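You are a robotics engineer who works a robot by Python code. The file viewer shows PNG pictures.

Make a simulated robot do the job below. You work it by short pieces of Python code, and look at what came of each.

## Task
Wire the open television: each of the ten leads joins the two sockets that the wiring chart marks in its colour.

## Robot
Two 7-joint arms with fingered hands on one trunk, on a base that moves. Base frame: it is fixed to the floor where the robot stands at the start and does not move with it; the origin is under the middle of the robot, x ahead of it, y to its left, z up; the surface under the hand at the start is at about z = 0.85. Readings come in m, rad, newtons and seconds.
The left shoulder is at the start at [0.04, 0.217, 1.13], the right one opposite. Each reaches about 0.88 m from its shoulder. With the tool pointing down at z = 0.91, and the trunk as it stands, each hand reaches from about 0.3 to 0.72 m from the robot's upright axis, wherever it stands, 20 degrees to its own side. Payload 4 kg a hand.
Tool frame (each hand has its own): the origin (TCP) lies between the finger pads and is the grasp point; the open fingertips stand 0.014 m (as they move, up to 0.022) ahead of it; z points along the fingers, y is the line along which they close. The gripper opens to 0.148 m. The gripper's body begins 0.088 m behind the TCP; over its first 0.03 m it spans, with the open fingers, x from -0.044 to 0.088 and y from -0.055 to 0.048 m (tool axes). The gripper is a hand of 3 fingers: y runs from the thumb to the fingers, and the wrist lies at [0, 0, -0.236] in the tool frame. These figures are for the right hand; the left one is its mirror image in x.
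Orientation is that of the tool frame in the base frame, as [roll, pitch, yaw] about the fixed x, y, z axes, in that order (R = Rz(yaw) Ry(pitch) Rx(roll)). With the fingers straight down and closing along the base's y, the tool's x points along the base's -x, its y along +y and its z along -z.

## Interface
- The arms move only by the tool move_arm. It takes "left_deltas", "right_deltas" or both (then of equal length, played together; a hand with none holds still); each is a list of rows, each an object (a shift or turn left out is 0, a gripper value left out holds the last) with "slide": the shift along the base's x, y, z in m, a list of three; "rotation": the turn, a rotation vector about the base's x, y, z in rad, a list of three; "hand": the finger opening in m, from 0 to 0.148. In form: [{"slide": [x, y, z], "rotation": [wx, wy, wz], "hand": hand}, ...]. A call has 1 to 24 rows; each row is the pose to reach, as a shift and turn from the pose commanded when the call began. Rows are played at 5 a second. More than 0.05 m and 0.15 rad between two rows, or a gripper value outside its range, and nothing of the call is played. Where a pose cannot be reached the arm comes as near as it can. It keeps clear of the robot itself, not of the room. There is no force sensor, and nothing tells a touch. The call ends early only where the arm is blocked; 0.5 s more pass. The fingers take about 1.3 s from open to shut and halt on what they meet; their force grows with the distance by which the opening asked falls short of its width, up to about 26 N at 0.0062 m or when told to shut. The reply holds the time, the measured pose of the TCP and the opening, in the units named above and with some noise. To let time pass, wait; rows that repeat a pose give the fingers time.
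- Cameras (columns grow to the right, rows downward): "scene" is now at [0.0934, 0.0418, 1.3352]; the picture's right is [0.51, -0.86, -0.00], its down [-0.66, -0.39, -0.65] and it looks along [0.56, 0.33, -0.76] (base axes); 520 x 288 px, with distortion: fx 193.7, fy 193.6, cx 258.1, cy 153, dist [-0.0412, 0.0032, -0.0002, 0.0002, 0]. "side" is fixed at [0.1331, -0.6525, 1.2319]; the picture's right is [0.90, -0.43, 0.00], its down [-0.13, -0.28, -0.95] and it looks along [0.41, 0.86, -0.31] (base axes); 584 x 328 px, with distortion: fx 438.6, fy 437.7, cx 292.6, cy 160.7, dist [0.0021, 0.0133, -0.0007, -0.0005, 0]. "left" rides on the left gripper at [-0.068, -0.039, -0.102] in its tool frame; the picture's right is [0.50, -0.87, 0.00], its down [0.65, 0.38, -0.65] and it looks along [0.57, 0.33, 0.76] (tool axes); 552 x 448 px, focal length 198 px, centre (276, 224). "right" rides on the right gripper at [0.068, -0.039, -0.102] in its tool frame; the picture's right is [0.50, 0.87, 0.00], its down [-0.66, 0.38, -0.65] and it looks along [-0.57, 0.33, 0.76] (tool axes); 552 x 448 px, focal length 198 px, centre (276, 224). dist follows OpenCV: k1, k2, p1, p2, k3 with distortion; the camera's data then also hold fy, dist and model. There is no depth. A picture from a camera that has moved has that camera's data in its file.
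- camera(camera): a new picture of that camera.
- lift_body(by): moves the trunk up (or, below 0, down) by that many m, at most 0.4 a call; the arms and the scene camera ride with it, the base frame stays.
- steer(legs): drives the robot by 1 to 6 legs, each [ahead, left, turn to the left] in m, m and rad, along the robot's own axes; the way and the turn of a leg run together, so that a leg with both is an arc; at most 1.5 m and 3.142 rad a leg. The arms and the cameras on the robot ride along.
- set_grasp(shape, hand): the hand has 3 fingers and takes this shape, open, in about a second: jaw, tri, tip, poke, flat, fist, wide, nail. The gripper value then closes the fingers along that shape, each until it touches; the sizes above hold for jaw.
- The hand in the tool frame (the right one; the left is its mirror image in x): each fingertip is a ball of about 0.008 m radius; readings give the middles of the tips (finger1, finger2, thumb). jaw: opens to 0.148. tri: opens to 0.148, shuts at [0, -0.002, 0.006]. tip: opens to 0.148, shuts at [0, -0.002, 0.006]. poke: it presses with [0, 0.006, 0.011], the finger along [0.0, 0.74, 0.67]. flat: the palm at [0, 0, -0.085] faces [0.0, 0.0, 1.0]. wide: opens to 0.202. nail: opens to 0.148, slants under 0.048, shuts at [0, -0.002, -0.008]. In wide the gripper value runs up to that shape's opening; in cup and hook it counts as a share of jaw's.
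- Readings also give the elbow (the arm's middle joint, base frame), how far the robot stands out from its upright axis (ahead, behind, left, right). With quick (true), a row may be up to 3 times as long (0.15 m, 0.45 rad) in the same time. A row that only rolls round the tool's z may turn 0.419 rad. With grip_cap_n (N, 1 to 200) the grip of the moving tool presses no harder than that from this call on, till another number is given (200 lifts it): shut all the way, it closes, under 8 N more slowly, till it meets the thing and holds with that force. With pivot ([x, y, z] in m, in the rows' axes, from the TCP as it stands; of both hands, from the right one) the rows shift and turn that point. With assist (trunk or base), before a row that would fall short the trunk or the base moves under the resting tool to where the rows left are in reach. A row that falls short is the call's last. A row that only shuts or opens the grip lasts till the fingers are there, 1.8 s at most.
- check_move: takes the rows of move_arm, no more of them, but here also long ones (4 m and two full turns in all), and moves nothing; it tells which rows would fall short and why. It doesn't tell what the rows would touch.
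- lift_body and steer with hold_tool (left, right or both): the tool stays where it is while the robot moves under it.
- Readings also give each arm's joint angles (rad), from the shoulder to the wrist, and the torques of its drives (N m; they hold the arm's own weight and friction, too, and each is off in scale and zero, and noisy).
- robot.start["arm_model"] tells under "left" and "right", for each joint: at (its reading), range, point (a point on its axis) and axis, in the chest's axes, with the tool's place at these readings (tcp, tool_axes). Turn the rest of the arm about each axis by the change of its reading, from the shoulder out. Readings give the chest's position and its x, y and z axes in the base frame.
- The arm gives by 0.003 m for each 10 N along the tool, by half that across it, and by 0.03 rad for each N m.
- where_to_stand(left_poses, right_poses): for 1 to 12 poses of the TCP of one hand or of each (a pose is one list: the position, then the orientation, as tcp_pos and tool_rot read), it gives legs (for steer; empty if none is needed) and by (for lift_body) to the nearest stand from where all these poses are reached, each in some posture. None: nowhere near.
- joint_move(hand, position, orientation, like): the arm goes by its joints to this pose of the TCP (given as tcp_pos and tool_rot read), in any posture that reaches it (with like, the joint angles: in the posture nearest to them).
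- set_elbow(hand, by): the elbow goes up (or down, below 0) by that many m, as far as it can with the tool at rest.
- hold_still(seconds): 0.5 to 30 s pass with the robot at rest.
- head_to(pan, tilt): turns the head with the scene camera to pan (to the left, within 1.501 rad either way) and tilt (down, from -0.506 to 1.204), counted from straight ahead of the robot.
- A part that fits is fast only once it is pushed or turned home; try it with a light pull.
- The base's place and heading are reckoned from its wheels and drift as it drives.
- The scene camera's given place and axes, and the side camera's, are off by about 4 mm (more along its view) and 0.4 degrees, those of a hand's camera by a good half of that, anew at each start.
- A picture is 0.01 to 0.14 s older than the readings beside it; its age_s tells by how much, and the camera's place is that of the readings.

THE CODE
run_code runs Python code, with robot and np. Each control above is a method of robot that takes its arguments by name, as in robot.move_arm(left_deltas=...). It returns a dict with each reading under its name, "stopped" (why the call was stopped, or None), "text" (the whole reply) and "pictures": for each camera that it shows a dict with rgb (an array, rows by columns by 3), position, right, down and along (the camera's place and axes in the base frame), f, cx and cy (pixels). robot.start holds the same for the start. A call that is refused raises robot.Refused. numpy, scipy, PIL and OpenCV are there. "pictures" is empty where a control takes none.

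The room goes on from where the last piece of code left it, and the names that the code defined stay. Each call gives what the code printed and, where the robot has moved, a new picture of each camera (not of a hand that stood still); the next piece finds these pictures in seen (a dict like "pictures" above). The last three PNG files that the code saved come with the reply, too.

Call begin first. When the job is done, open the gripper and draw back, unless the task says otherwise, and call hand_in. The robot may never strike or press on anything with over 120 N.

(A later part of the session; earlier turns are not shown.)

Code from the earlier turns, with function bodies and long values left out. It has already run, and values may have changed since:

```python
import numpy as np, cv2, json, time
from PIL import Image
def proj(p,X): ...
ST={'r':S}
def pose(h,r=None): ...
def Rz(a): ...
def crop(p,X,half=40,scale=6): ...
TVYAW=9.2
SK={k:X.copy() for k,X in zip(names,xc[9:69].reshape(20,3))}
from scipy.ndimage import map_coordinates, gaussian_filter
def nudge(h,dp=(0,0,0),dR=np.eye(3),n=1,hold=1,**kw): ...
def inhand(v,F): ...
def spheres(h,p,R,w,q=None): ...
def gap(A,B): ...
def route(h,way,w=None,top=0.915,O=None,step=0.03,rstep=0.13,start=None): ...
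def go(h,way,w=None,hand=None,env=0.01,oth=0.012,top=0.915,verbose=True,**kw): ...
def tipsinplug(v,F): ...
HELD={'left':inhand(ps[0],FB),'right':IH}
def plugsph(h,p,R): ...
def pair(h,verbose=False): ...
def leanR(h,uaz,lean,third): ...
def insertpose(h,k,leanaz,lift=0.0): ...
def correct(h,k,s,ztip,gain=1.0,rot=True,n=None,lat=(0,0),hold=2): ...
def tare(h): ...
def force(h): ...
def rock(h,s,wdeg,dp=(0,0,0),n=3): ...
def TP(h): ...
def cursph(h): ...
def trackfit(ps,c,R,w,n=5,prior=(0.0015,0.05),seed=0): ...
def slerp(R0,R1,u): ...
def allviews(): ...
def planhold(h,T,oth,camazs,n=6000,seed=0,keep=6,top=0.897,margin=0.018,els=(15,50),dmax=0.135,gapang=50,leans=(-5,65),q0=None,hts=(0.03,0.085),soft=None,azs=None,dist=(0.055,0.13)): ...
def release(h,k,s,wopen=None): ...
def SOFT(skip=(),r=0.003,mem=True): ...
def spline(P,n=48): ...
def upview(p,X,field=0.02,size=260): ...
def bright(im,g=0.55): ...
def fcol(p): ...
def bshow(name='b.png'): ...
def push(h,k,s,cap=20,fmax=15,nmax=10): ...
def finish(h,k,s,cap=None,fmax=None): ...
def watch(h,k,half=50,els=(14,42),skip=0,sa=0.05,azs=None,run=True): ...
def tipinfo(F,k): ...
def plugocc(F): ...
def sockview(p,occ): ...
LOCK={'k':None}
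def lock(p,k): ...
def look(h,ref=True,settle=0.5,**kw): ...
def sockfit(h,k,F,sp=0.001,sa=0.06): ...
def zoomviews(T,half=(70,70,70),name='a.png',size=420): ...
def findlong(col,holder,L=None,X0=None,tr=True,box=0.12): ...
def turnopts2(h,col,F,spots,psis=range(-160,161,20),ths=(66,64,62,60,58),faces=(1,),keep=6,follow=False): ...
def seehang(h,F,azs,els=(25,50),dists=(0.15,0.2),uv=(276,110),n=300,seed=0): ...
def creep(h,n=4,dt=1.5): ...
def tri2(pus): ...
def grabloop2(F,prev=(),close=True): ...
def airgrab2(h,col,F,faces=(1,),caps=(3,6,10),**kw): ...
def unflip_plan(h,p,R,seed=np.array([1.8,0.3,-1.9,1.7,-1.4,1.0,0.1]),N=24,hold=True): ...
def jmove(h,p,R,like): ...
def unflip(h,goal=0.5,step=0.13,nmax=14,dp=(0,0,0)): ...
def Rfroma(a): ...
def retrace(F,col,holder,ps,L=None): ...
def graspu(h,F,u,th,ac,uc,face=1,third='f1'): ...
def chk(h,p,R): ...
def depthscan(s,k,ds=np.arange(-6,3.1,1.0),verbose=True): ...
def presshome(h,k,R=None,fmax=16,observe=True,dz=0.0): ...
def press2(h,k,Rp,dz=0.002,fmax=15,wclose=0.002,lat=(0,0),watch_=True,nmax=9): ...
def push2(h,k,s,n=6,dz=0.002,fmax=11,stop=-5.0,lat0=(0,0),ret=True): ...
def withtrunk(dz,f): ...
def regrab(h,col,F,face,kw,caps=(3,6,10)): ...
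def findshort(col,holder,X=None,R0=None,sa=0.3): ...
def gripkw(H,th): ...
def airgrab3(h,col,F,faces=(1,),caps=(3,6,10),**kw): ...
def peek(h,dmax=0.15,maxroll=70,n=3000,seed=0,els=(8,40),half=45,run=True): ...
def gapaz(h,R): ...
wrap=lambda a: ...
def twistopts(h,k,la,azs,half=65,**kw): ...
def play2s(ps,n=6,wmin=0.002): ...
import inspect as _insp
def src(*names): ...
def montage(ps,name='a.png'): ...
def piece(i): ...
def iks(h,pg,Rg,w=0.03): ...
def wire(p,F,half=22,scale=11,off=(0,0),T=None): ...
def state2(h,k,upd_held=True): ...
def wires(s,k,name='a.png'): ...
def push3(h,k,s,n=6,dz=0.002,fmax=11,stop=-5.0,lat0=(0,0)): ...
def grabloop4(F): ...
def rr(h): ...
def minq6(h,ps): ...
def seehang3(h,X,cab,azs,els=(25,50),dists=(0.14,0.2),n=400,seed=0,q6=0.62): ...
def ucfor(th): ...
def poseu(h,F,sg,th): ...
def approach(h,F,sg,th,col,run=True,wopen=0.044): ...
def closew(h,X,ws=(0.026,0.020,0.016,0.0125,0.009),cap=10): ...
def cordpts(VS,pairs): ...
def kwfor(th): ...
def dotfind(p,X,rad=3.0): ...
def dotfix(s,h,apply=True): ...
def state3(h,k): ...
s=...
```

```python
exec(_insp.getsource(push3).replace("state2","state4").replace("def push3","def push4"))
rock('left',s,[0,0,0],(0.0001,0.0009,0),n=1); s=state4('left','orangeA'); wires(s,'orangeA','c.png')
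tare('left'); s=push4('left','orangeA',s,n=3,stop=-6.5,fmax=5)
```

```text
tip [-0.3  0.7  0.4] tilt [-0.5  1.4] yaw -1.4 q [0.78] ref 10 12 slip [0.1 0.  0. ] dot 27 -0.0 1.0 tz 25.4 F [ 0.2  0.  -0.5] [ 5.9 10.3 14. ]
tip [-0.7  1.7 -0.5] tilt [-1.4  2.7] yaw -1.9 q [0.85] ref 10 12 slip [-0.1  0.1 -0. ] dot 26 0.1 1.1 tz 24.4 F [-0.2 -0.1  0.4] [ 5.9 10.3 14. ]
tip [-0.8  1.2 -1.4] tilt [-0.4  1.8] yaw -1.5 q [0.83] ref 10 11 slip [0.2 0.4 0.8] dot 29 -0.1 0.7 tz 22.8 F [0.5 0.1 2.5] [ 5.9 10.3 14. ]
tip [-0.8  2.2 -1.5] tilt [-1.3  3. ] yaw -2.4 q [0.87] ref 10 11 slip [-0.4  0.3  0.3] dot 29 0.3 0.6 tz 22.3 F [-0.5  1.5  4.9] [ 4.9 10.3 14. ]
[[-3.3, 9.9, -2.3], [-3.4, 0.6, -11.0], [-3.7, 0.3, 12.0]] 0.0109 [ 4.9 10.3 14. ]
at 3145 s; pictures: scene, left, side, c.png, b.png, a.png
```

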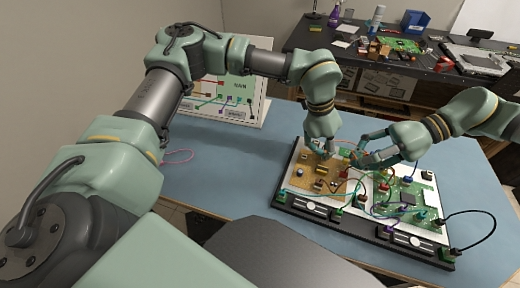

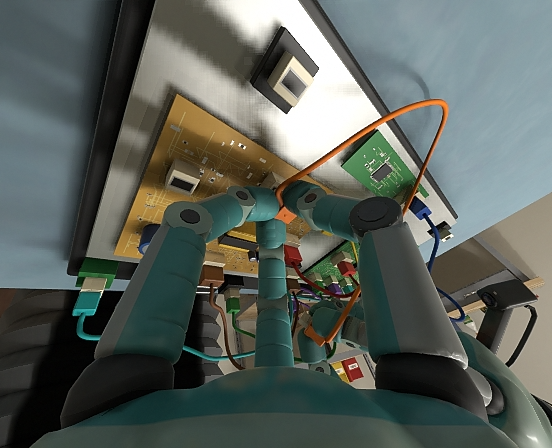

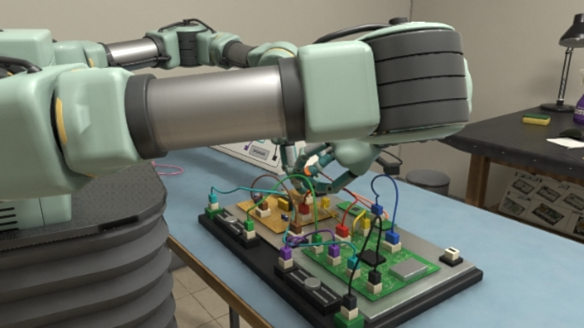

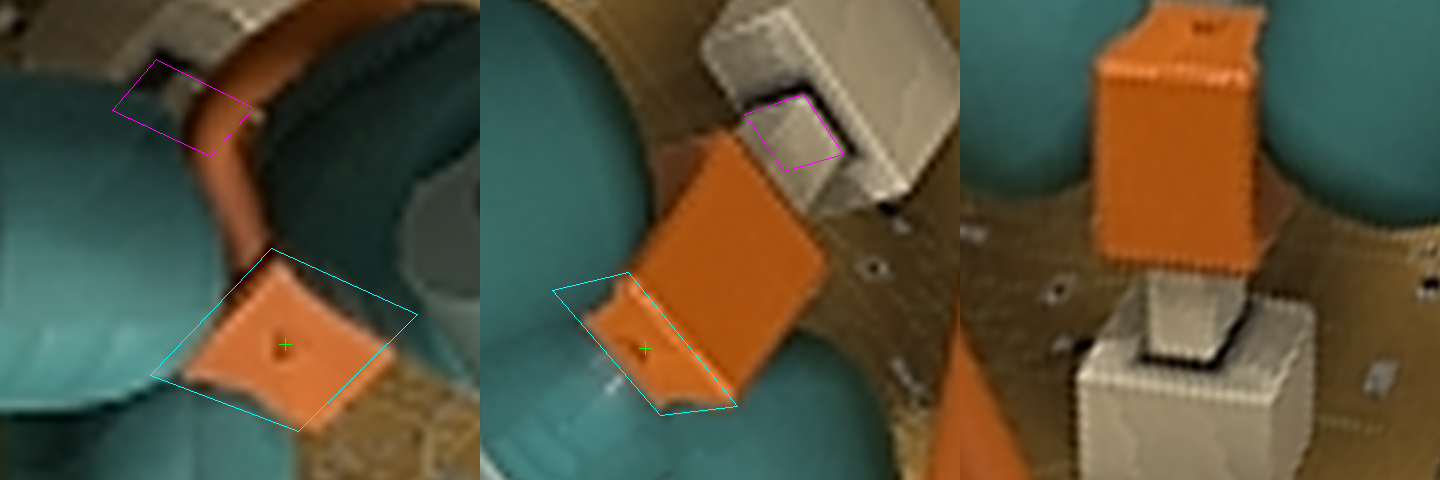

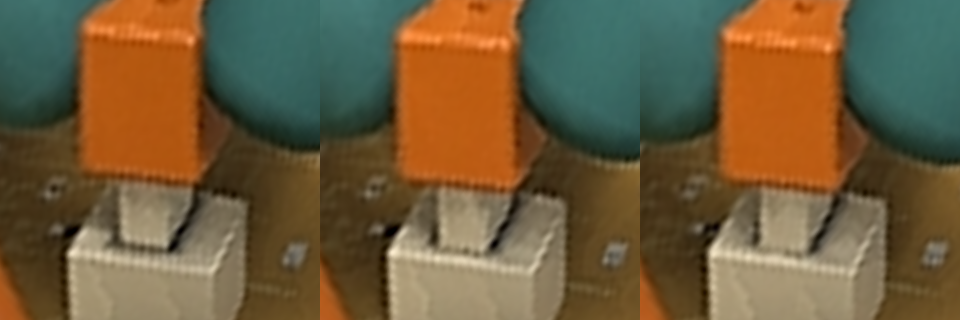

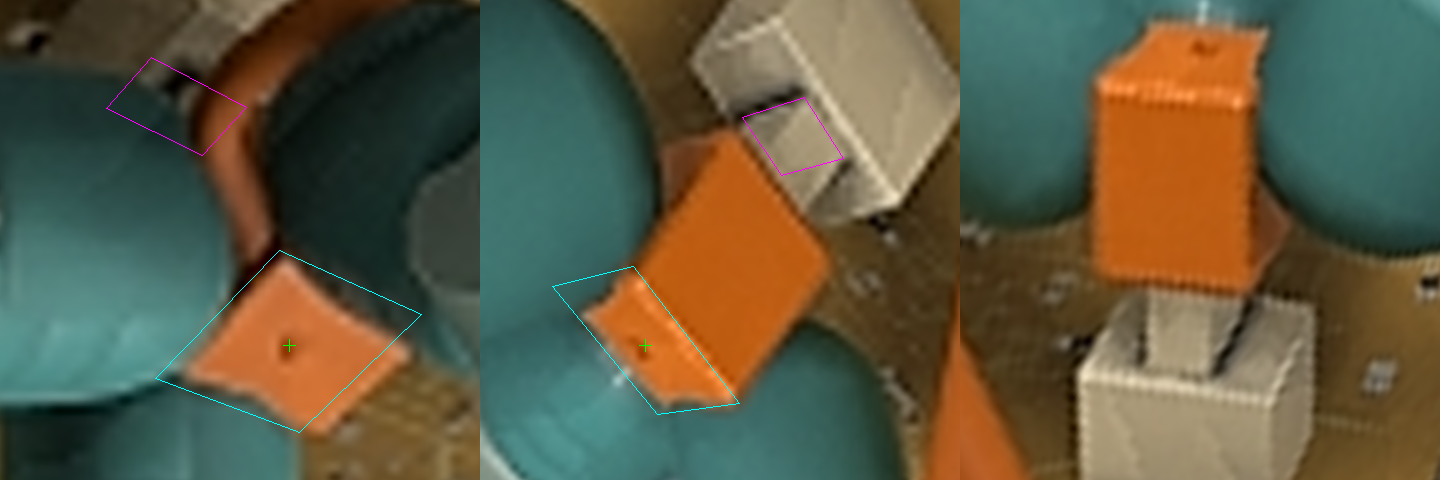

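```python
Image.fromarray(bright(crop(s['v'],SK['orangeA'],14,24))).save('b.png')
nudge('left',[0,0,0.003],n=2,hold=2); print(np.round(force('left'),1)); s=state4('left','orangeA')
SI=[cursph('left')]
for cz in ((-48,-15),(-175,-125)):
    Vv=planhold('right',SK['orangeA'],SI,cz,soft=SOFT(),els=(8,30),dmax=0.22,dist=(0.05,0.2),hts=(0.02,0.15),gapang=120,leans=(-10,75),keep=5,azs=(-180,30))
    for c_ in Vv: print('    ',round(c_[0],3),c_[1],np.round(c_[3],2),c_[4])
    ST['V%d'%cz[0]]=Vv
```

```text
[-0.6  1.3  2.2]
tip [-0.6  1.5 -1.4] tilt [-1.   2.4] yaw -1.8 q [0.79] ref 10 12 slip [-0.  -0.5 -0.6] dot 34 -0.1 0.7 tz 23.1 F [-0.  -0.5  0.5] [ 4.9 10.3 14. ]
     0.168 [0.6445 0.1222 0.9464] [ 1.65  0.06 -1.93  0.84 -0.79  1.01 -0.11] {'camaz': -16, 'el': 23, 'dist': 0.206, 'az': 25, 'uaz': -93, 'lean': 47, 'roll': 14, 'uv': [493.0, 267.0], 'pen': 0.0}
     0.171 [0.6094 0.0629 0.9885] [ 1.5   0.49 -1.7   1.45 -0.54  0.46 -0.12] {'camaz': -43, 'el': 22, 'dist': 0.19, 'az': 2, 'uaz': -102, 'lean': 73, 'roll': 13, 'uv': [475.0, 213.0], 'pen': 0.0}
     0.172 [0.6253 0.0917 0.964 ] [ 1.51  0.32 -1.73  1.15 -0.6   0.76 -0.24] {'camaz': -29, 'el': 18, 'dist': 0.19, 'az': 16, 'uaz': -95, 'lean': 67, 'roll': 15, 'uv': [474.0, 249.0], 'pen': 0.0}
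     0.173 [0.6462 0.1082 0.9255] [ 1.68  0.08 -2.    0.92 -0.83  0.91  0.01] {'camaz': -20, 'el': 20, 'dist': 0.202, 'az': 20, 'uaz': -98, 'lean': 43, 'roll': 12, 'uv': [465.0, 286.0], 'pen': 0.0}
     0.174 [0.6486 0.084  0.925 ] [ 1.82 -0.05 -2.23  0.87 -0.91  1.04  0.41] {'camaz': -28, 'el': 28, 'dist': 0.203, 'az': 10, 'uaz': -107, 'lean': 25, 'roll': 18, 'uv': [463.0, 245.0], 'pen': 0.0}
     0.184 [ 0.4653 -0.0278  1.0065] [ 2.04 -0.24 -2.11  2.12  2.25 -2.54  2.08] {'camaz': -157, 'el': 25, 'dist': 0.207, 'az': -118, 'uaz': -209, 'lean': 70, 'roll': 21, 'uv': [472.0, 160.0], 'pen': 0.0}
     0.188 [ 0.5085 -0.009   1.0168] [ 1.41  0.32 -1.6   2.4   1.11 -2.47  0.71] {'camaz': -126, 'el': 30, 'dist': 0.205, 'az': -92, 'uaz': -171, 'lean': 72, 'roll': 12, 'uv': [443.0, 145.0], 'pen': 0.0}
     0.192 [ 0.4558 -0.0268  1.0167] [ 2.07 -0.28 -2.09  2.06  2.37 -2.55  2.11] {'camaz': -161, 'el': 27, 'dist': 0.214, 'az': -123, 'uaz': -214, 'lean': 70, 'roll': 21, 'uv': [485.0, 153.0], 'pen': 0.01}
     0.207 [ 0.4531 -0.0134  0.9774] [ 1.9  -0.15 -1.92  1.98  2.36 -2.55  2.  ] {'camaz': -167, 'el': 26, 'dist': 0.209, 'az': -129, 'uaz': -217, 'lean': 54, 'roll': 21, 'uv': [405.0, 185.0], 'pen': 0.0}
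     0.214 [ 0.451  -0.0659  1.0302] [ 2.15 -0.12 -2.09  2.34  2.13 -2.4   1.96] {'camaz': -146, 'el': 28, 'dist': 0.255, 'az': -116, 'uaz': -204, 'lean': 67, 'roll': 19, 'uv': [491.0, 172.0], 'pen': 0.006}
at 3146 s; pictures: scene, side, b.png
```

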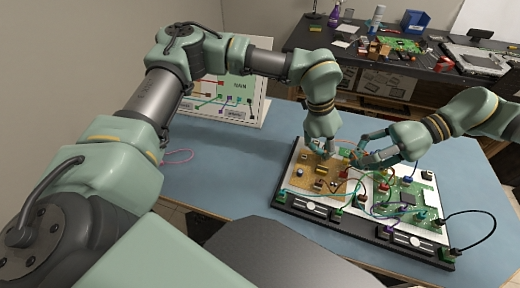

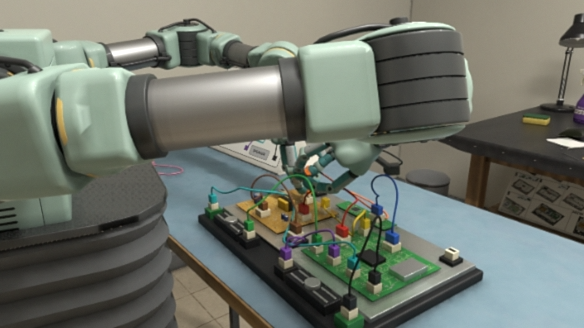

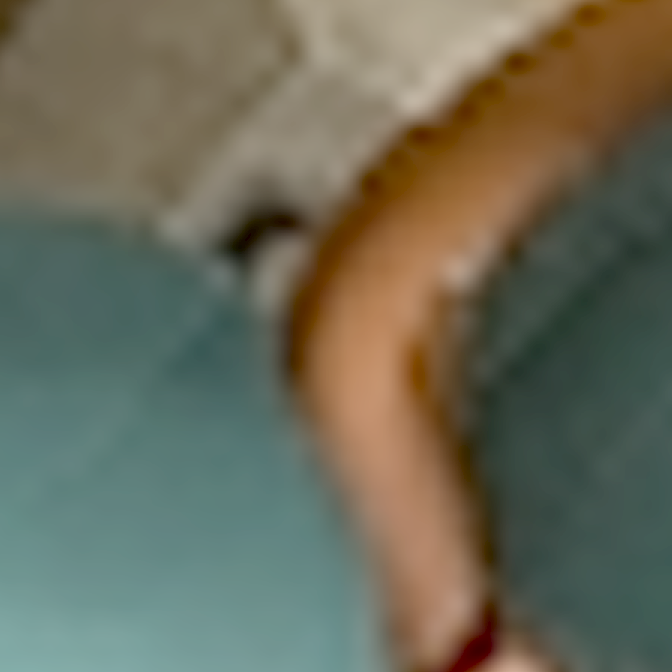

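```python
def gaps(s,k):
    return np.vstack([bright(crop(s['v'],SK[k],10,16)),upview(s['o'],SK[k]+[0,0,0.003],0.011,320)])
ims=[gaps(s,'orangeA')]
nudge('left',[0,0,0.0015],n=1,hold=2); s=state4('left','orangeA'); ims.append(gaps(s,'orangeA'))
rock('left',s,[2.5,0,1],(0.0004,0.0012,0),n=2); s=state4('left','orangeA'); ims.append(gaps(s,'orangeA')); tare('left')
for i in range(2):
    rock('left',s,[0,0,0],(0,0,-0.0017),n=2); s=state4('left','orangeA'); ims.append(gaps(s,'orangeA'))
Image.fromarray(np.hstack(ims)).save('b.png'); wires(s,'orangeA')
```

```text
tip [-0.9  2.2 -0.4] tilt [-1.7  3.9] yaw -2.6 q [0.79] ref 10 12 slip [ 0.1  0.1 -0.3] dot 29 0.2 0.9 tz 24.3 F [-0.3 -0.5 -0.2] [ 4.9 10.3 14. ]
tip [-0.8  3.3 -0.5] tilt [-2.4  5.8] yaw -3.1 q [0.81] ref 10 12 slip [0.1 0.1 0.2] dot 29 -0.0 1.0 tz 24.3 F [-0.4 -0.8  0.7] [ 4.9 10.3 14. ]
tip [-0.8  3.  -1.2] tilt [-1.9  4.3] yaw -2.8 q [0.78] ref 10 12 slip [ 0.1 -0.3  0.1] dot 25 -0.3 0.9 tz 23.5 F [0.3 0.4 0.5] [ 4.9 10.3 14. ]
tip [-0.6  2.6 -2.2] tilt [-1.6  4.3] yaw -2.4 q [0.78] ref 10 12 slip [-0.   0.   0.1] dot 26 0.0 0.8 tz 22.4 F [0.1 1.2 2.5] [ 4.9 10.3 14. ]
at 3152 s; pictures: scene, side, b.png, a.png
```

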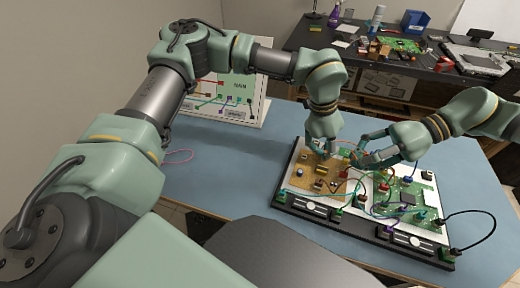

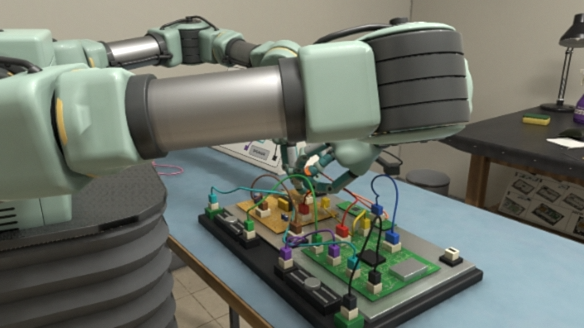

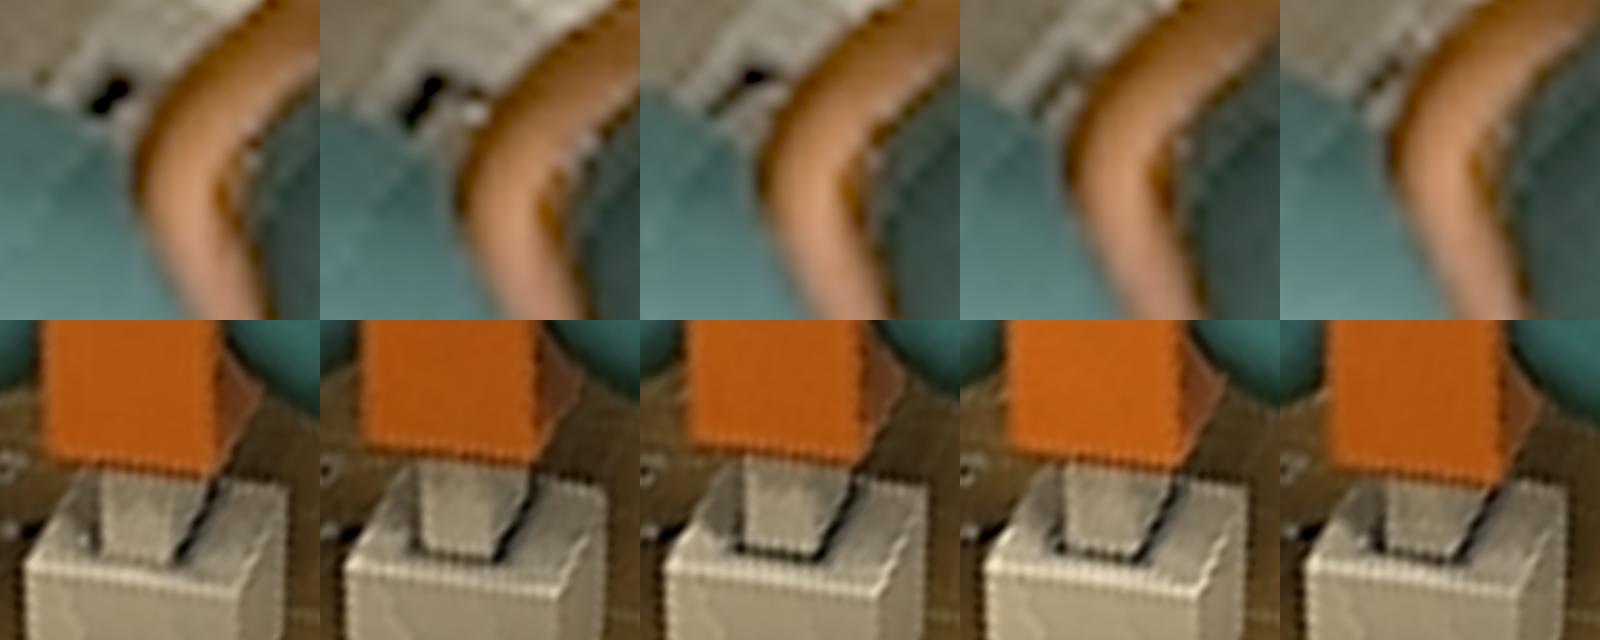

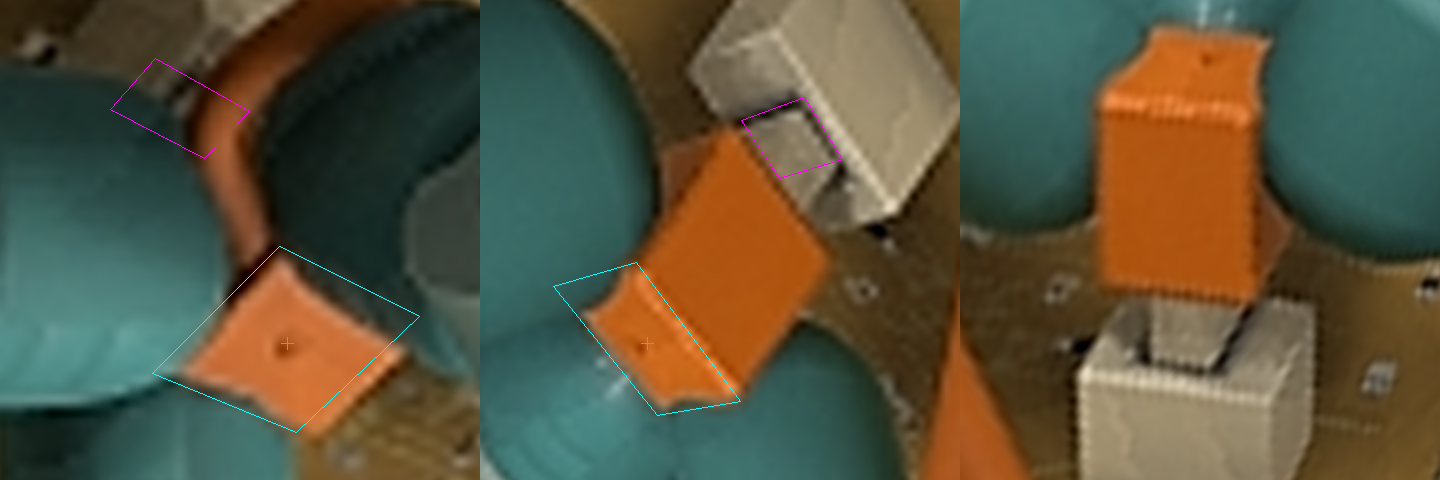

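```python
def push5(h,k,s,n=6,dz=0.002,fmax=11,stfun=None):
    ims=[]
    for i in range(n):
        f2=s['force'][:2]; lat=np.sign(f2)*np.clip(abs(f2)-1.5,0,2)*0.0003
        rock(h,s,[0,0,0],(lat[0],lat[1],-dz),n=2); s=(stfun or state4)(h,k); ims.append(upview(s['o'],SK[k]+[0,0,0.007],0.016,300))
        if s['force'][2]>fmax or ST['r'][h+'_width']<0.004: break
    Image.fromarray(np.hstack(ims[-5:])).save('b.png'); wires(s,k); print(tipsinplug(s['v'],s['F']),ST['r'][h+'_width']); return s
s=push5('left','orangeA',s,n=4,fmax=9)
```

```text
tip [-0.7  2.7 -2.7] tilt [-2.3  5.6] yaw -3.3 q [0.83] ref 10 12 slip [0.  0.1 0.4] dot 23 -0.1 0.9 tz 21.5 F [-0.3  1.6  4.7] [ 4.9 10.3 14. ]
tip [-0.7  3.  -3.8] tilt [-2.   4.6] yaw -3.1 q [0.82] ref 10 12 slip [0.  0.1 0.2] dot 26 -0.0 1.0 tz 20.2 F [-0.1  1.1  5.9] [ 4.9 10.3 14. ]
tip [-0.6  1.9 -4.6] tilt [-0.8  3.9] yaw -1.6 q [0.7] ref 10 11 slip [ 0.1 -0.5  0.2] dot 28 -0.5 0.7 tz 19.3 F [0.3 2.4 8.3] [ 4.9 10.6 14. ]
tip [-1.1  2.5 -7.6] tilt [-2.7  4.7] yaw -0.7 q [0.88] ref 10 11 slip [-0.2  0.4  0.4] dot 28 0.1 0.7 tz 15.7 F [-0.7  2.3  6.4] [ 4.9 10.6 14. ]
[[-2.6, 10.2, -2.3], [-3.4, 1.5, -11.5], [-3.2, 0.5, 11.8]] 0.0115
at 3157 s; pictures: scene, left, side, b.png, a.png
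```

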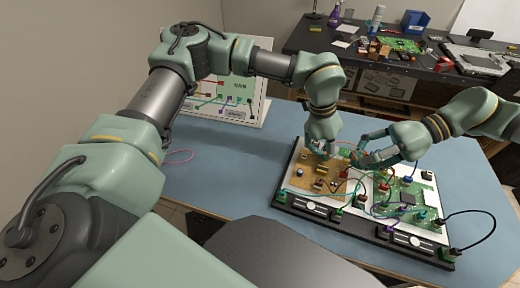

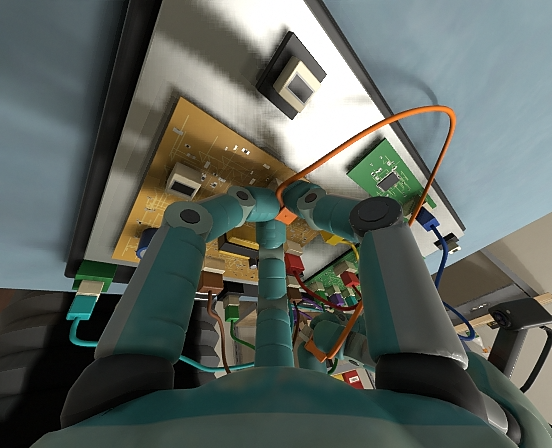

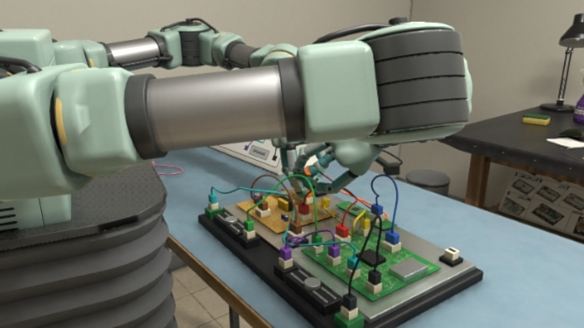

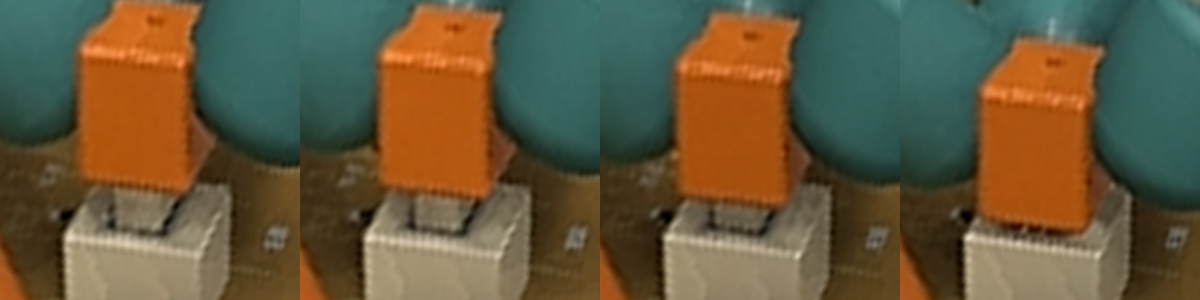

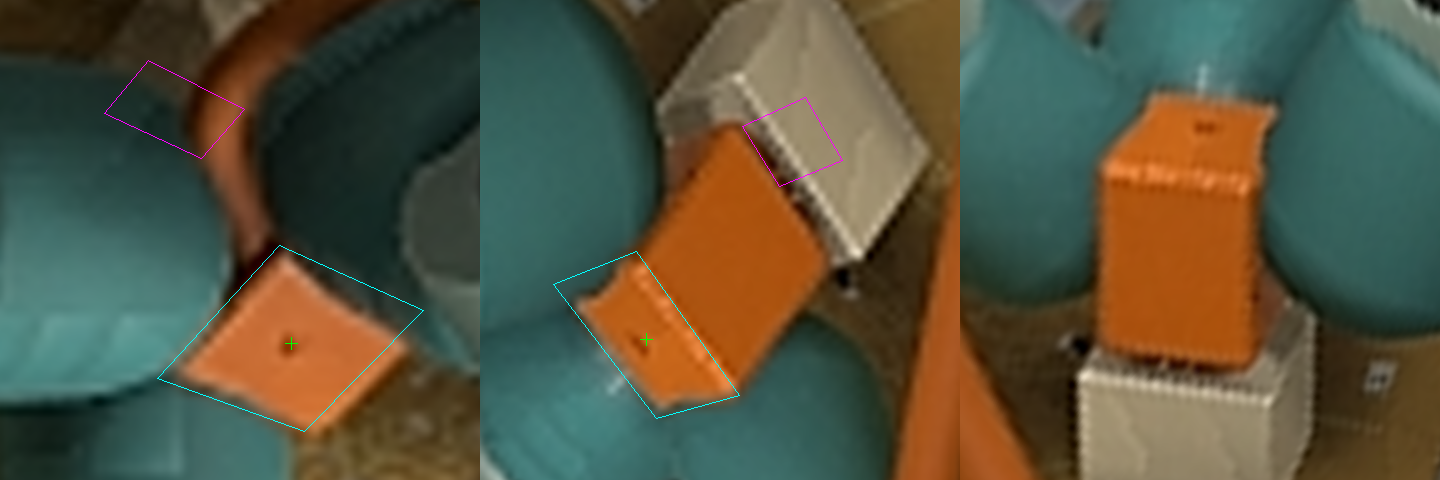

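```python
s=push5('left','orangeA',s,n=5,fmax=12.5,dz=0.0018)
```

```text
tip [-1.3  2.9 -8.5] tilt [-2.9  5. ] yaw -0.7 q [0.86] ref 10 11 slip [-0.1  0.1  0.2] dot 29 -0.0 0.6 tz 14.6 F [-0.5  1.2  7.3] [ 4.9 10.6 14. ]
tip [-1.1  2.8 -8.7] tilt [-2.6  5.8] yaw -0.6 q [0.84] ref 10 11 slip [-0.   0.   0.3] dot 24 -0.1 0.6 tz 14.1 F [-1.   2.2  8.7] [ 4.9 10.6 14. ]
tip [-1.1  2.  -8.8] tilt [-2.2  4.4] yaw 1.4 q [0.81] ref 10 11 slip [ 0.2 -0.7  2.1] dot 21 -1.6 0.2 tz 11.9 F [-0.6  1.7  9.6] [ 4.9 10.6 14. ]
tip [-1.   1.8 -8.8] tilt [-2.1  4. ] yaw 0.6 q [0.83] ref 10 11 slip [-0.   0.2  0.2] dot 20 0.0 0.2 tz 11.7 F [-1.3  2.8 10.8] [ 4.9 10.6 14. ]
tip [-0.9  1.8 -8.9] tilt [-1.8  4. ] yaw 0.2 q [0.87] ref 10 11 slip [ 0.2 -0.2  0.1] dot 21 -0.3 0.3 tz 11.5 F [-1.5  1.5 13.7] [ 5.5 10.6 14. ]
[[-0.8, 11.7, -2.5], [-0.6, 2.1, -11.5], [-0.1, 0.7, 11.7]] 0.012
at 3164 s; pictures: scene, left, side, b.png, a.png
```

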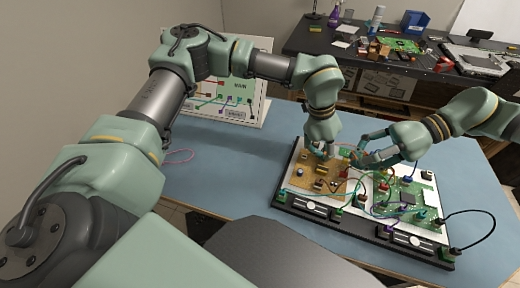

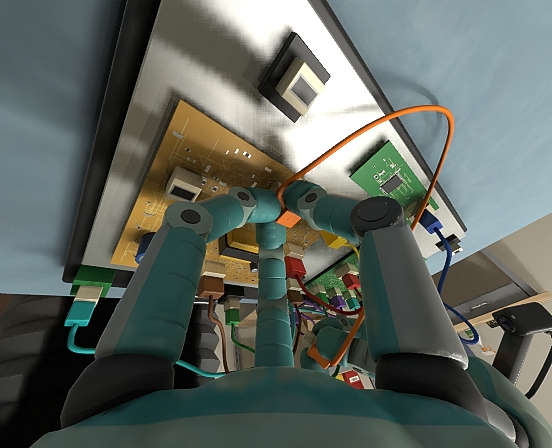

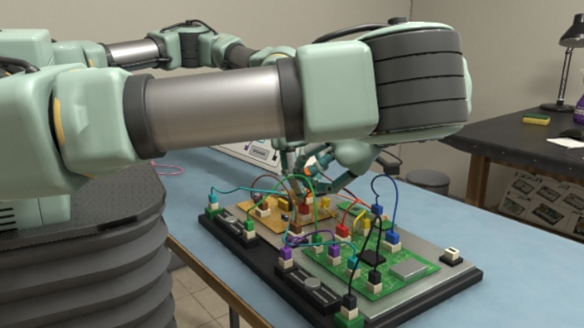

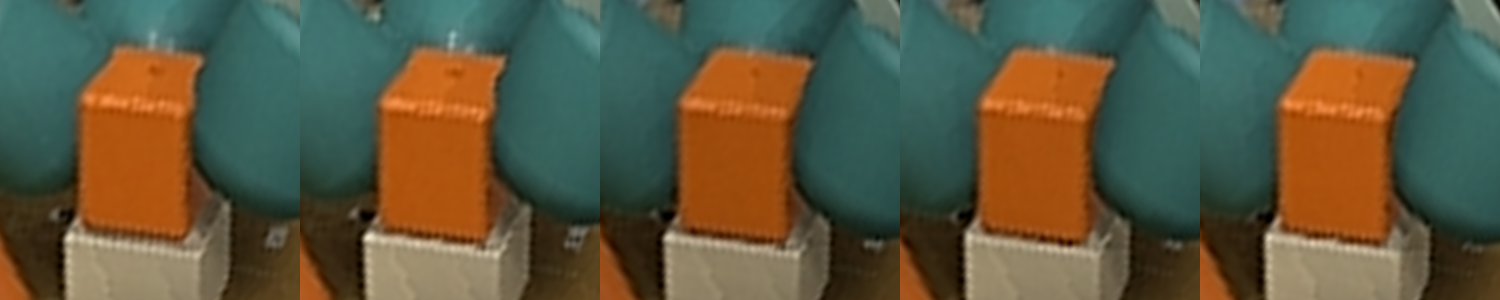

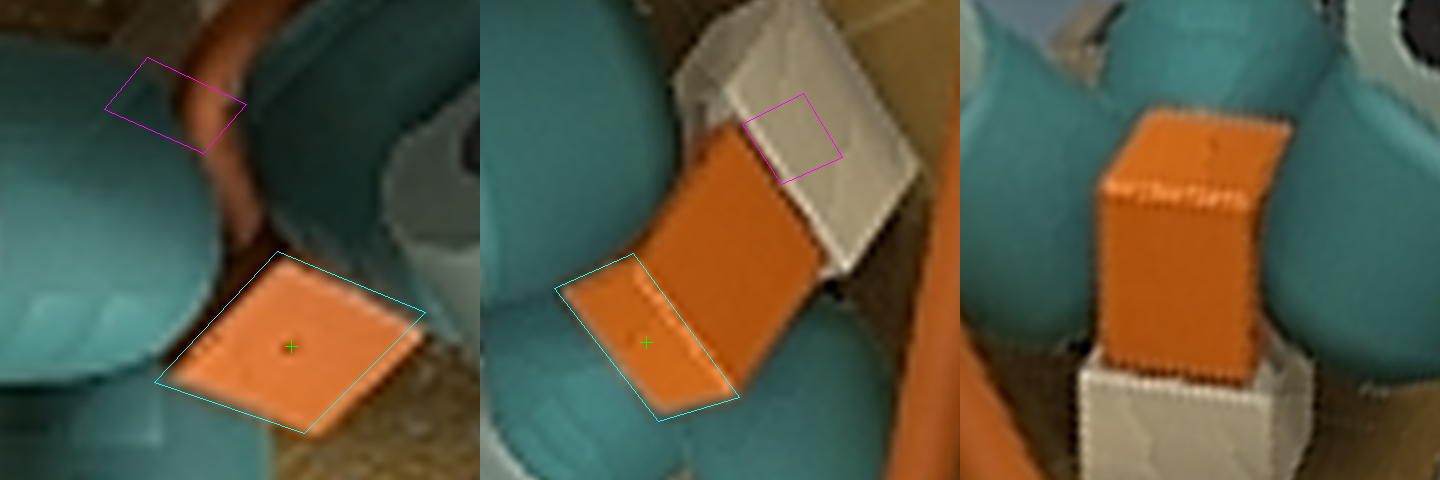

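```python
F=release('left','orangeA',s,wopen=0.026)
o=look('right',settle=0); v=look('left',settle=0)
Image.fromarray(np.hstack([upview(o,SK['orangeA']+[0,0,0.008],0.018,480),upview(v,SK['orangeA']+[0,0,0.008],0.018,480)])).save('b.png'); print(rr('right'),ST['r']['right_width'])
```

```text
unload F [5.8 6.1 2.9 0.2]
orangeA tip [ 0.31  0.17 -8.48] tilt [0.3 2.5] q [0.85 0.81] ref [10, 11]
[ 7.4 10.8 12.2] 0.0123
at 3170 s; pictures: scene, left, side, a.png, b.png
```

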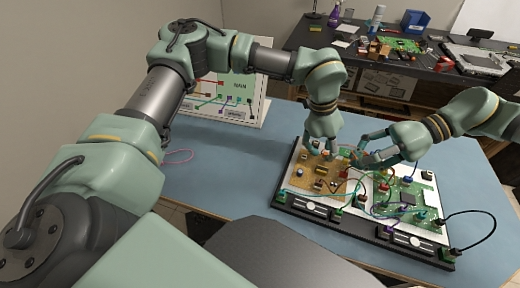

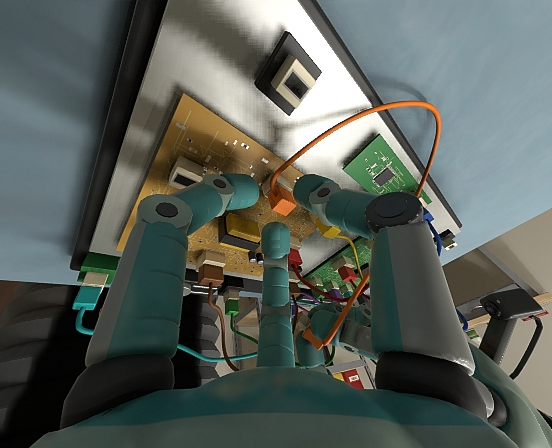

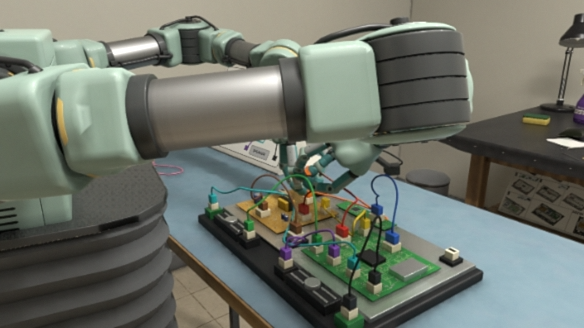

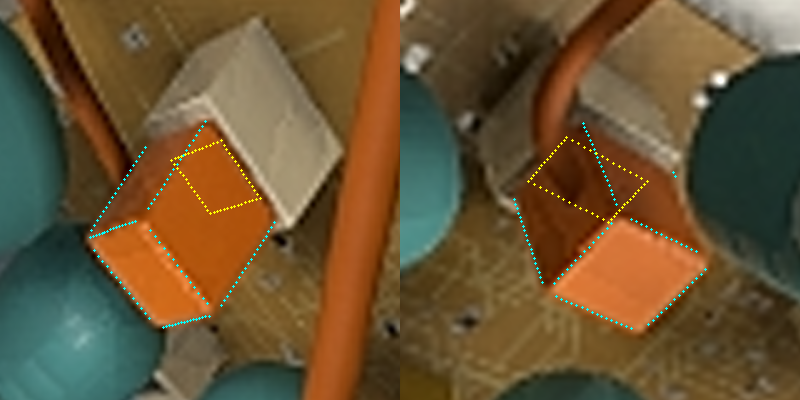

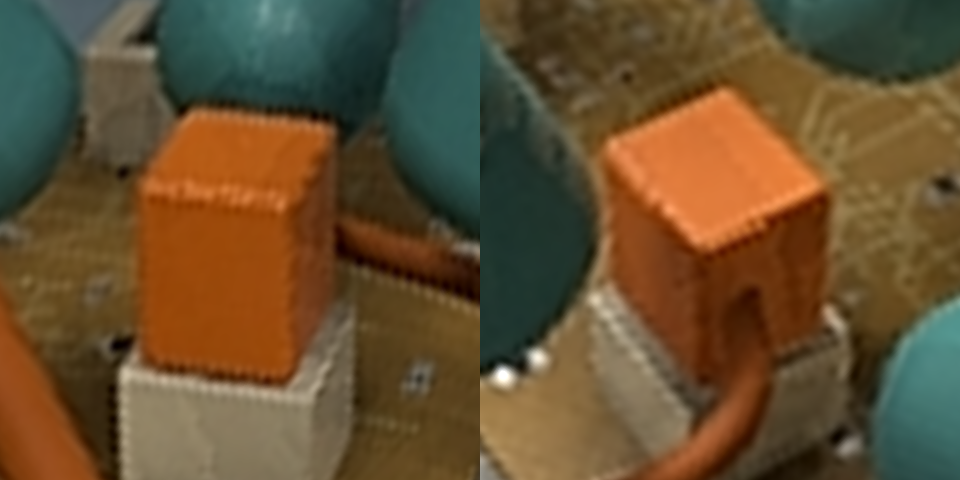

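```python
LOCK['k']=None; p,R=pose('left')
go('left',[(p+[0,0.004,0.025],R),(p+[-0.02,0.08,0.12],R)],top=0.896,env=-0.002,oth=0.008,step=0.012,verbose=False)
pB,RB,yd=insertpose('right','orangeB',-81); print(pB,np.degrees(np.arccos(-RB[2,2])))
pR,RR_=pose('right')
way=[(pR+[0.005,0,0.05],RR_),(np.array([0.54,-0.01,1.07]),slerp(RR_,RB,0.3)),(np.array([0.61,-0.06,1.06]),leanR('right',-90,25,'f1')),(np.array([0.635,-0.15,1.03]),leanR('right',-95,22,'f1')),(pB+[0.012,0,0.07],RB)]
r=route('right',way,step=0.012,rstep=0.07,top=0.897); print(r['ok'],r['env'],r['oth'],r['lim'],np.round(r['q'],2),min(gap(np.vstack([spheres('right',p_,R_,TP('right')),plugsph('right',p_,R_)]),SOFT()) for p_,R_ in r['ps']))
go('right',way[:4],step=0.012,rstep=0.07,top=0.897); print(rr('right'),ST['r']['right_width'])
ps=allviews(); montage(ps,'c.png')
```

```text
[ 0.6139 -0.2298  0.9074] 18.618021817799328
True 0.048934091718667284 0.11949162730805339 0.3744734460841026 [ 1.98  0.58 -2.19  1.18 -1.22  1.37 -0.61] 0.015481283942631801
route right ok True env 0.049 oth 0.119 lim 0.42 [ 2.    0.41 -2.15  1.01 -1.13  1.52 -0.49] 29
[ 7.4 10.8 12.2] 0.0123
at 3181 s; pictures: scene, right, left, side, c.png
```

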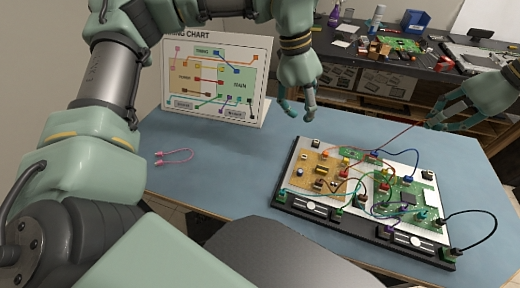

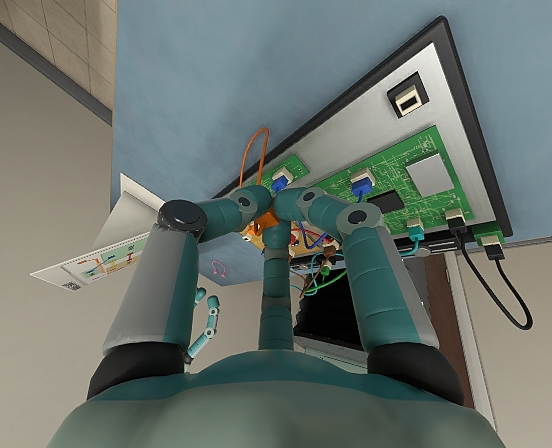

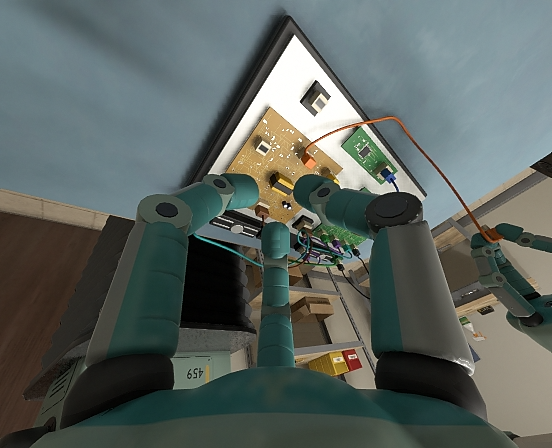

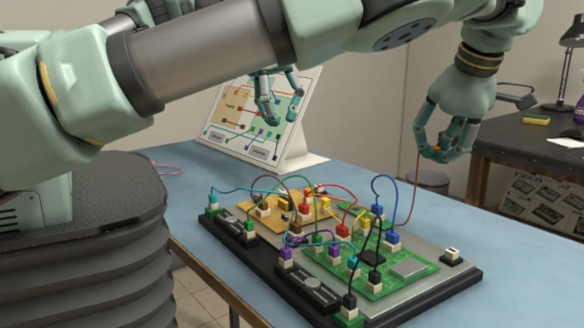

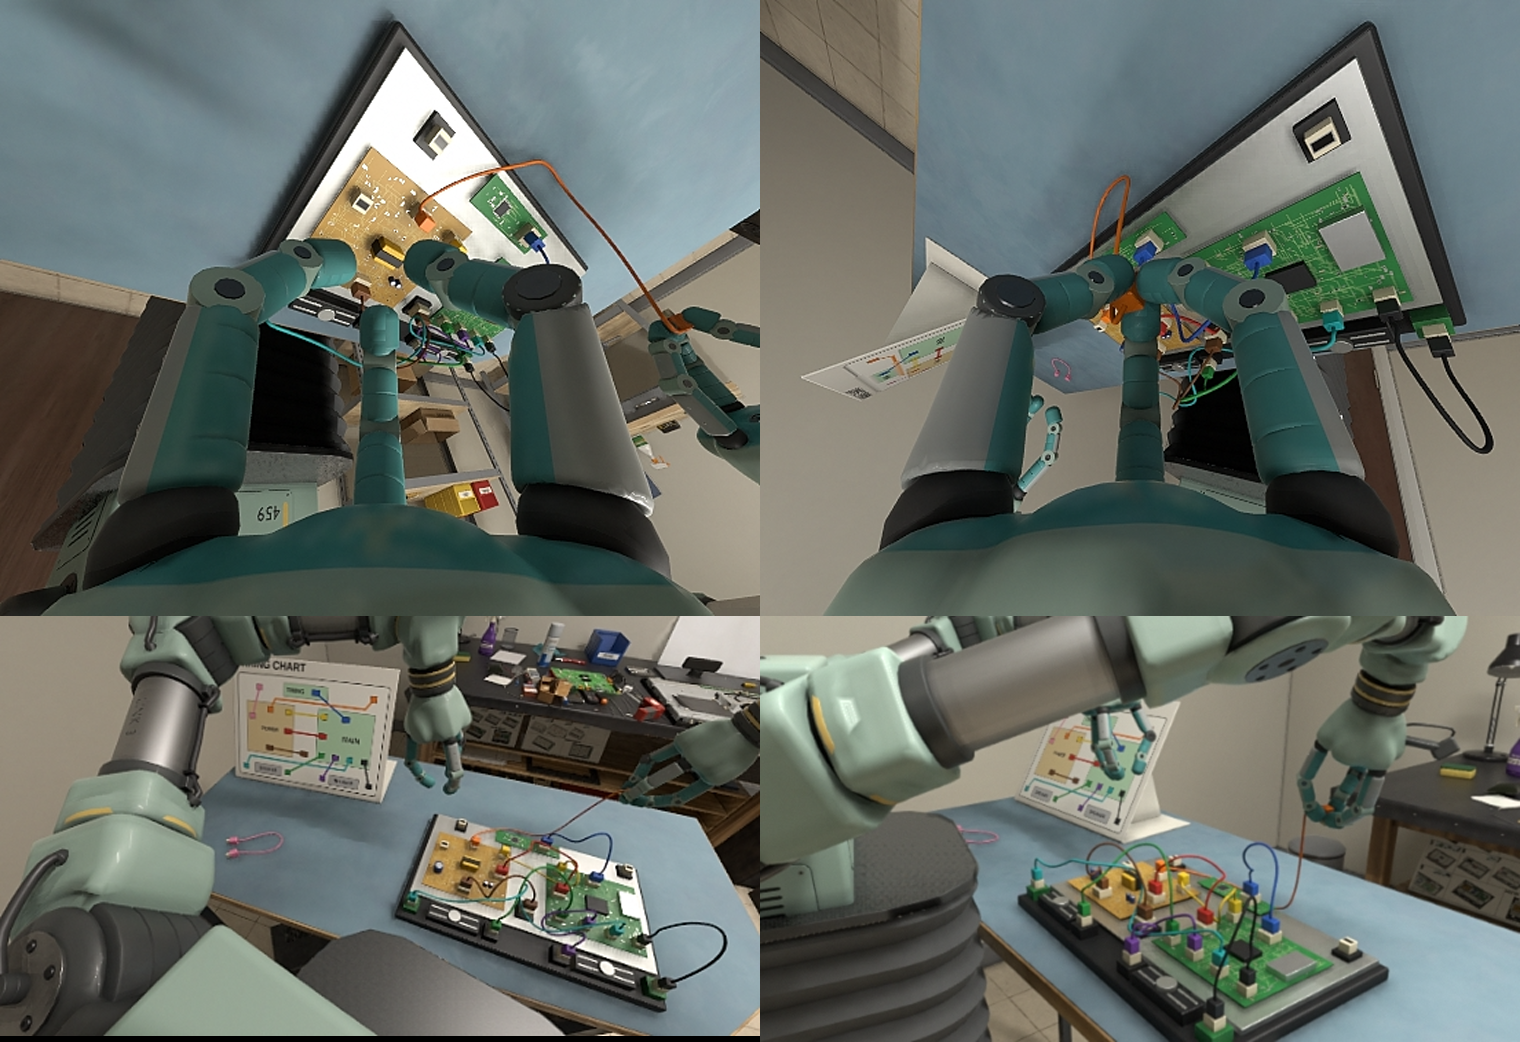

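```python
go('right',[(pB+[0.012,0,0.07],RB),(pB+[0,0,0.02],RB)],step=0.012,rstep=0.07,top=0.897); print(rr('right'),ST['r']['right_width'])
C=spline([SK['orangeA']+[0,0,0.012],[0.56,0.075,0.895],[0.64,0.03,0.875],[0.67,-0.05,0.87],[0.65,-0.15,0.89],pB+[0.005,0.01,0.025]])
ST['own']=np.c_[C[:-4:2],np.full(22,0.008)]; LOCK['k']='orangeB'
s=watch('right','orangeB',azs=(112,150),els=(12,36),run=False); wires(s,'orangeB','b.png')
```

```text
route right ok True env 0.015 oth 0.279 lim 0.39 [ 1.91  0.62 -2.17  1.28 -1.27  1.25 -0.52] 14
[ 7.4 10.8 12.2] 0.0123
     0.141 [ 0.4982 -0.2483  0.9601] [144.44  24.42   0.19] [423.  73.] -163 0.0
autogo left try 0 env 0.026 oth 0.015 [ 1.48  0.   -1.49  1.63 -2.38  1.11  2.01] 14
tip [ 4.9 -0.8 12.5] tilt [6.  3.7] yaw -6.8 q [0.52 0.59] [108, 88] ref 11 10 slip [ 2.2 -0.2  1.6] [ 5.  -5.  -6.9] tz 30.2 F [-0.9 -0.9  1.3]
at 3189 s; pictures: scene, right, left, side, a.png, b.png
```

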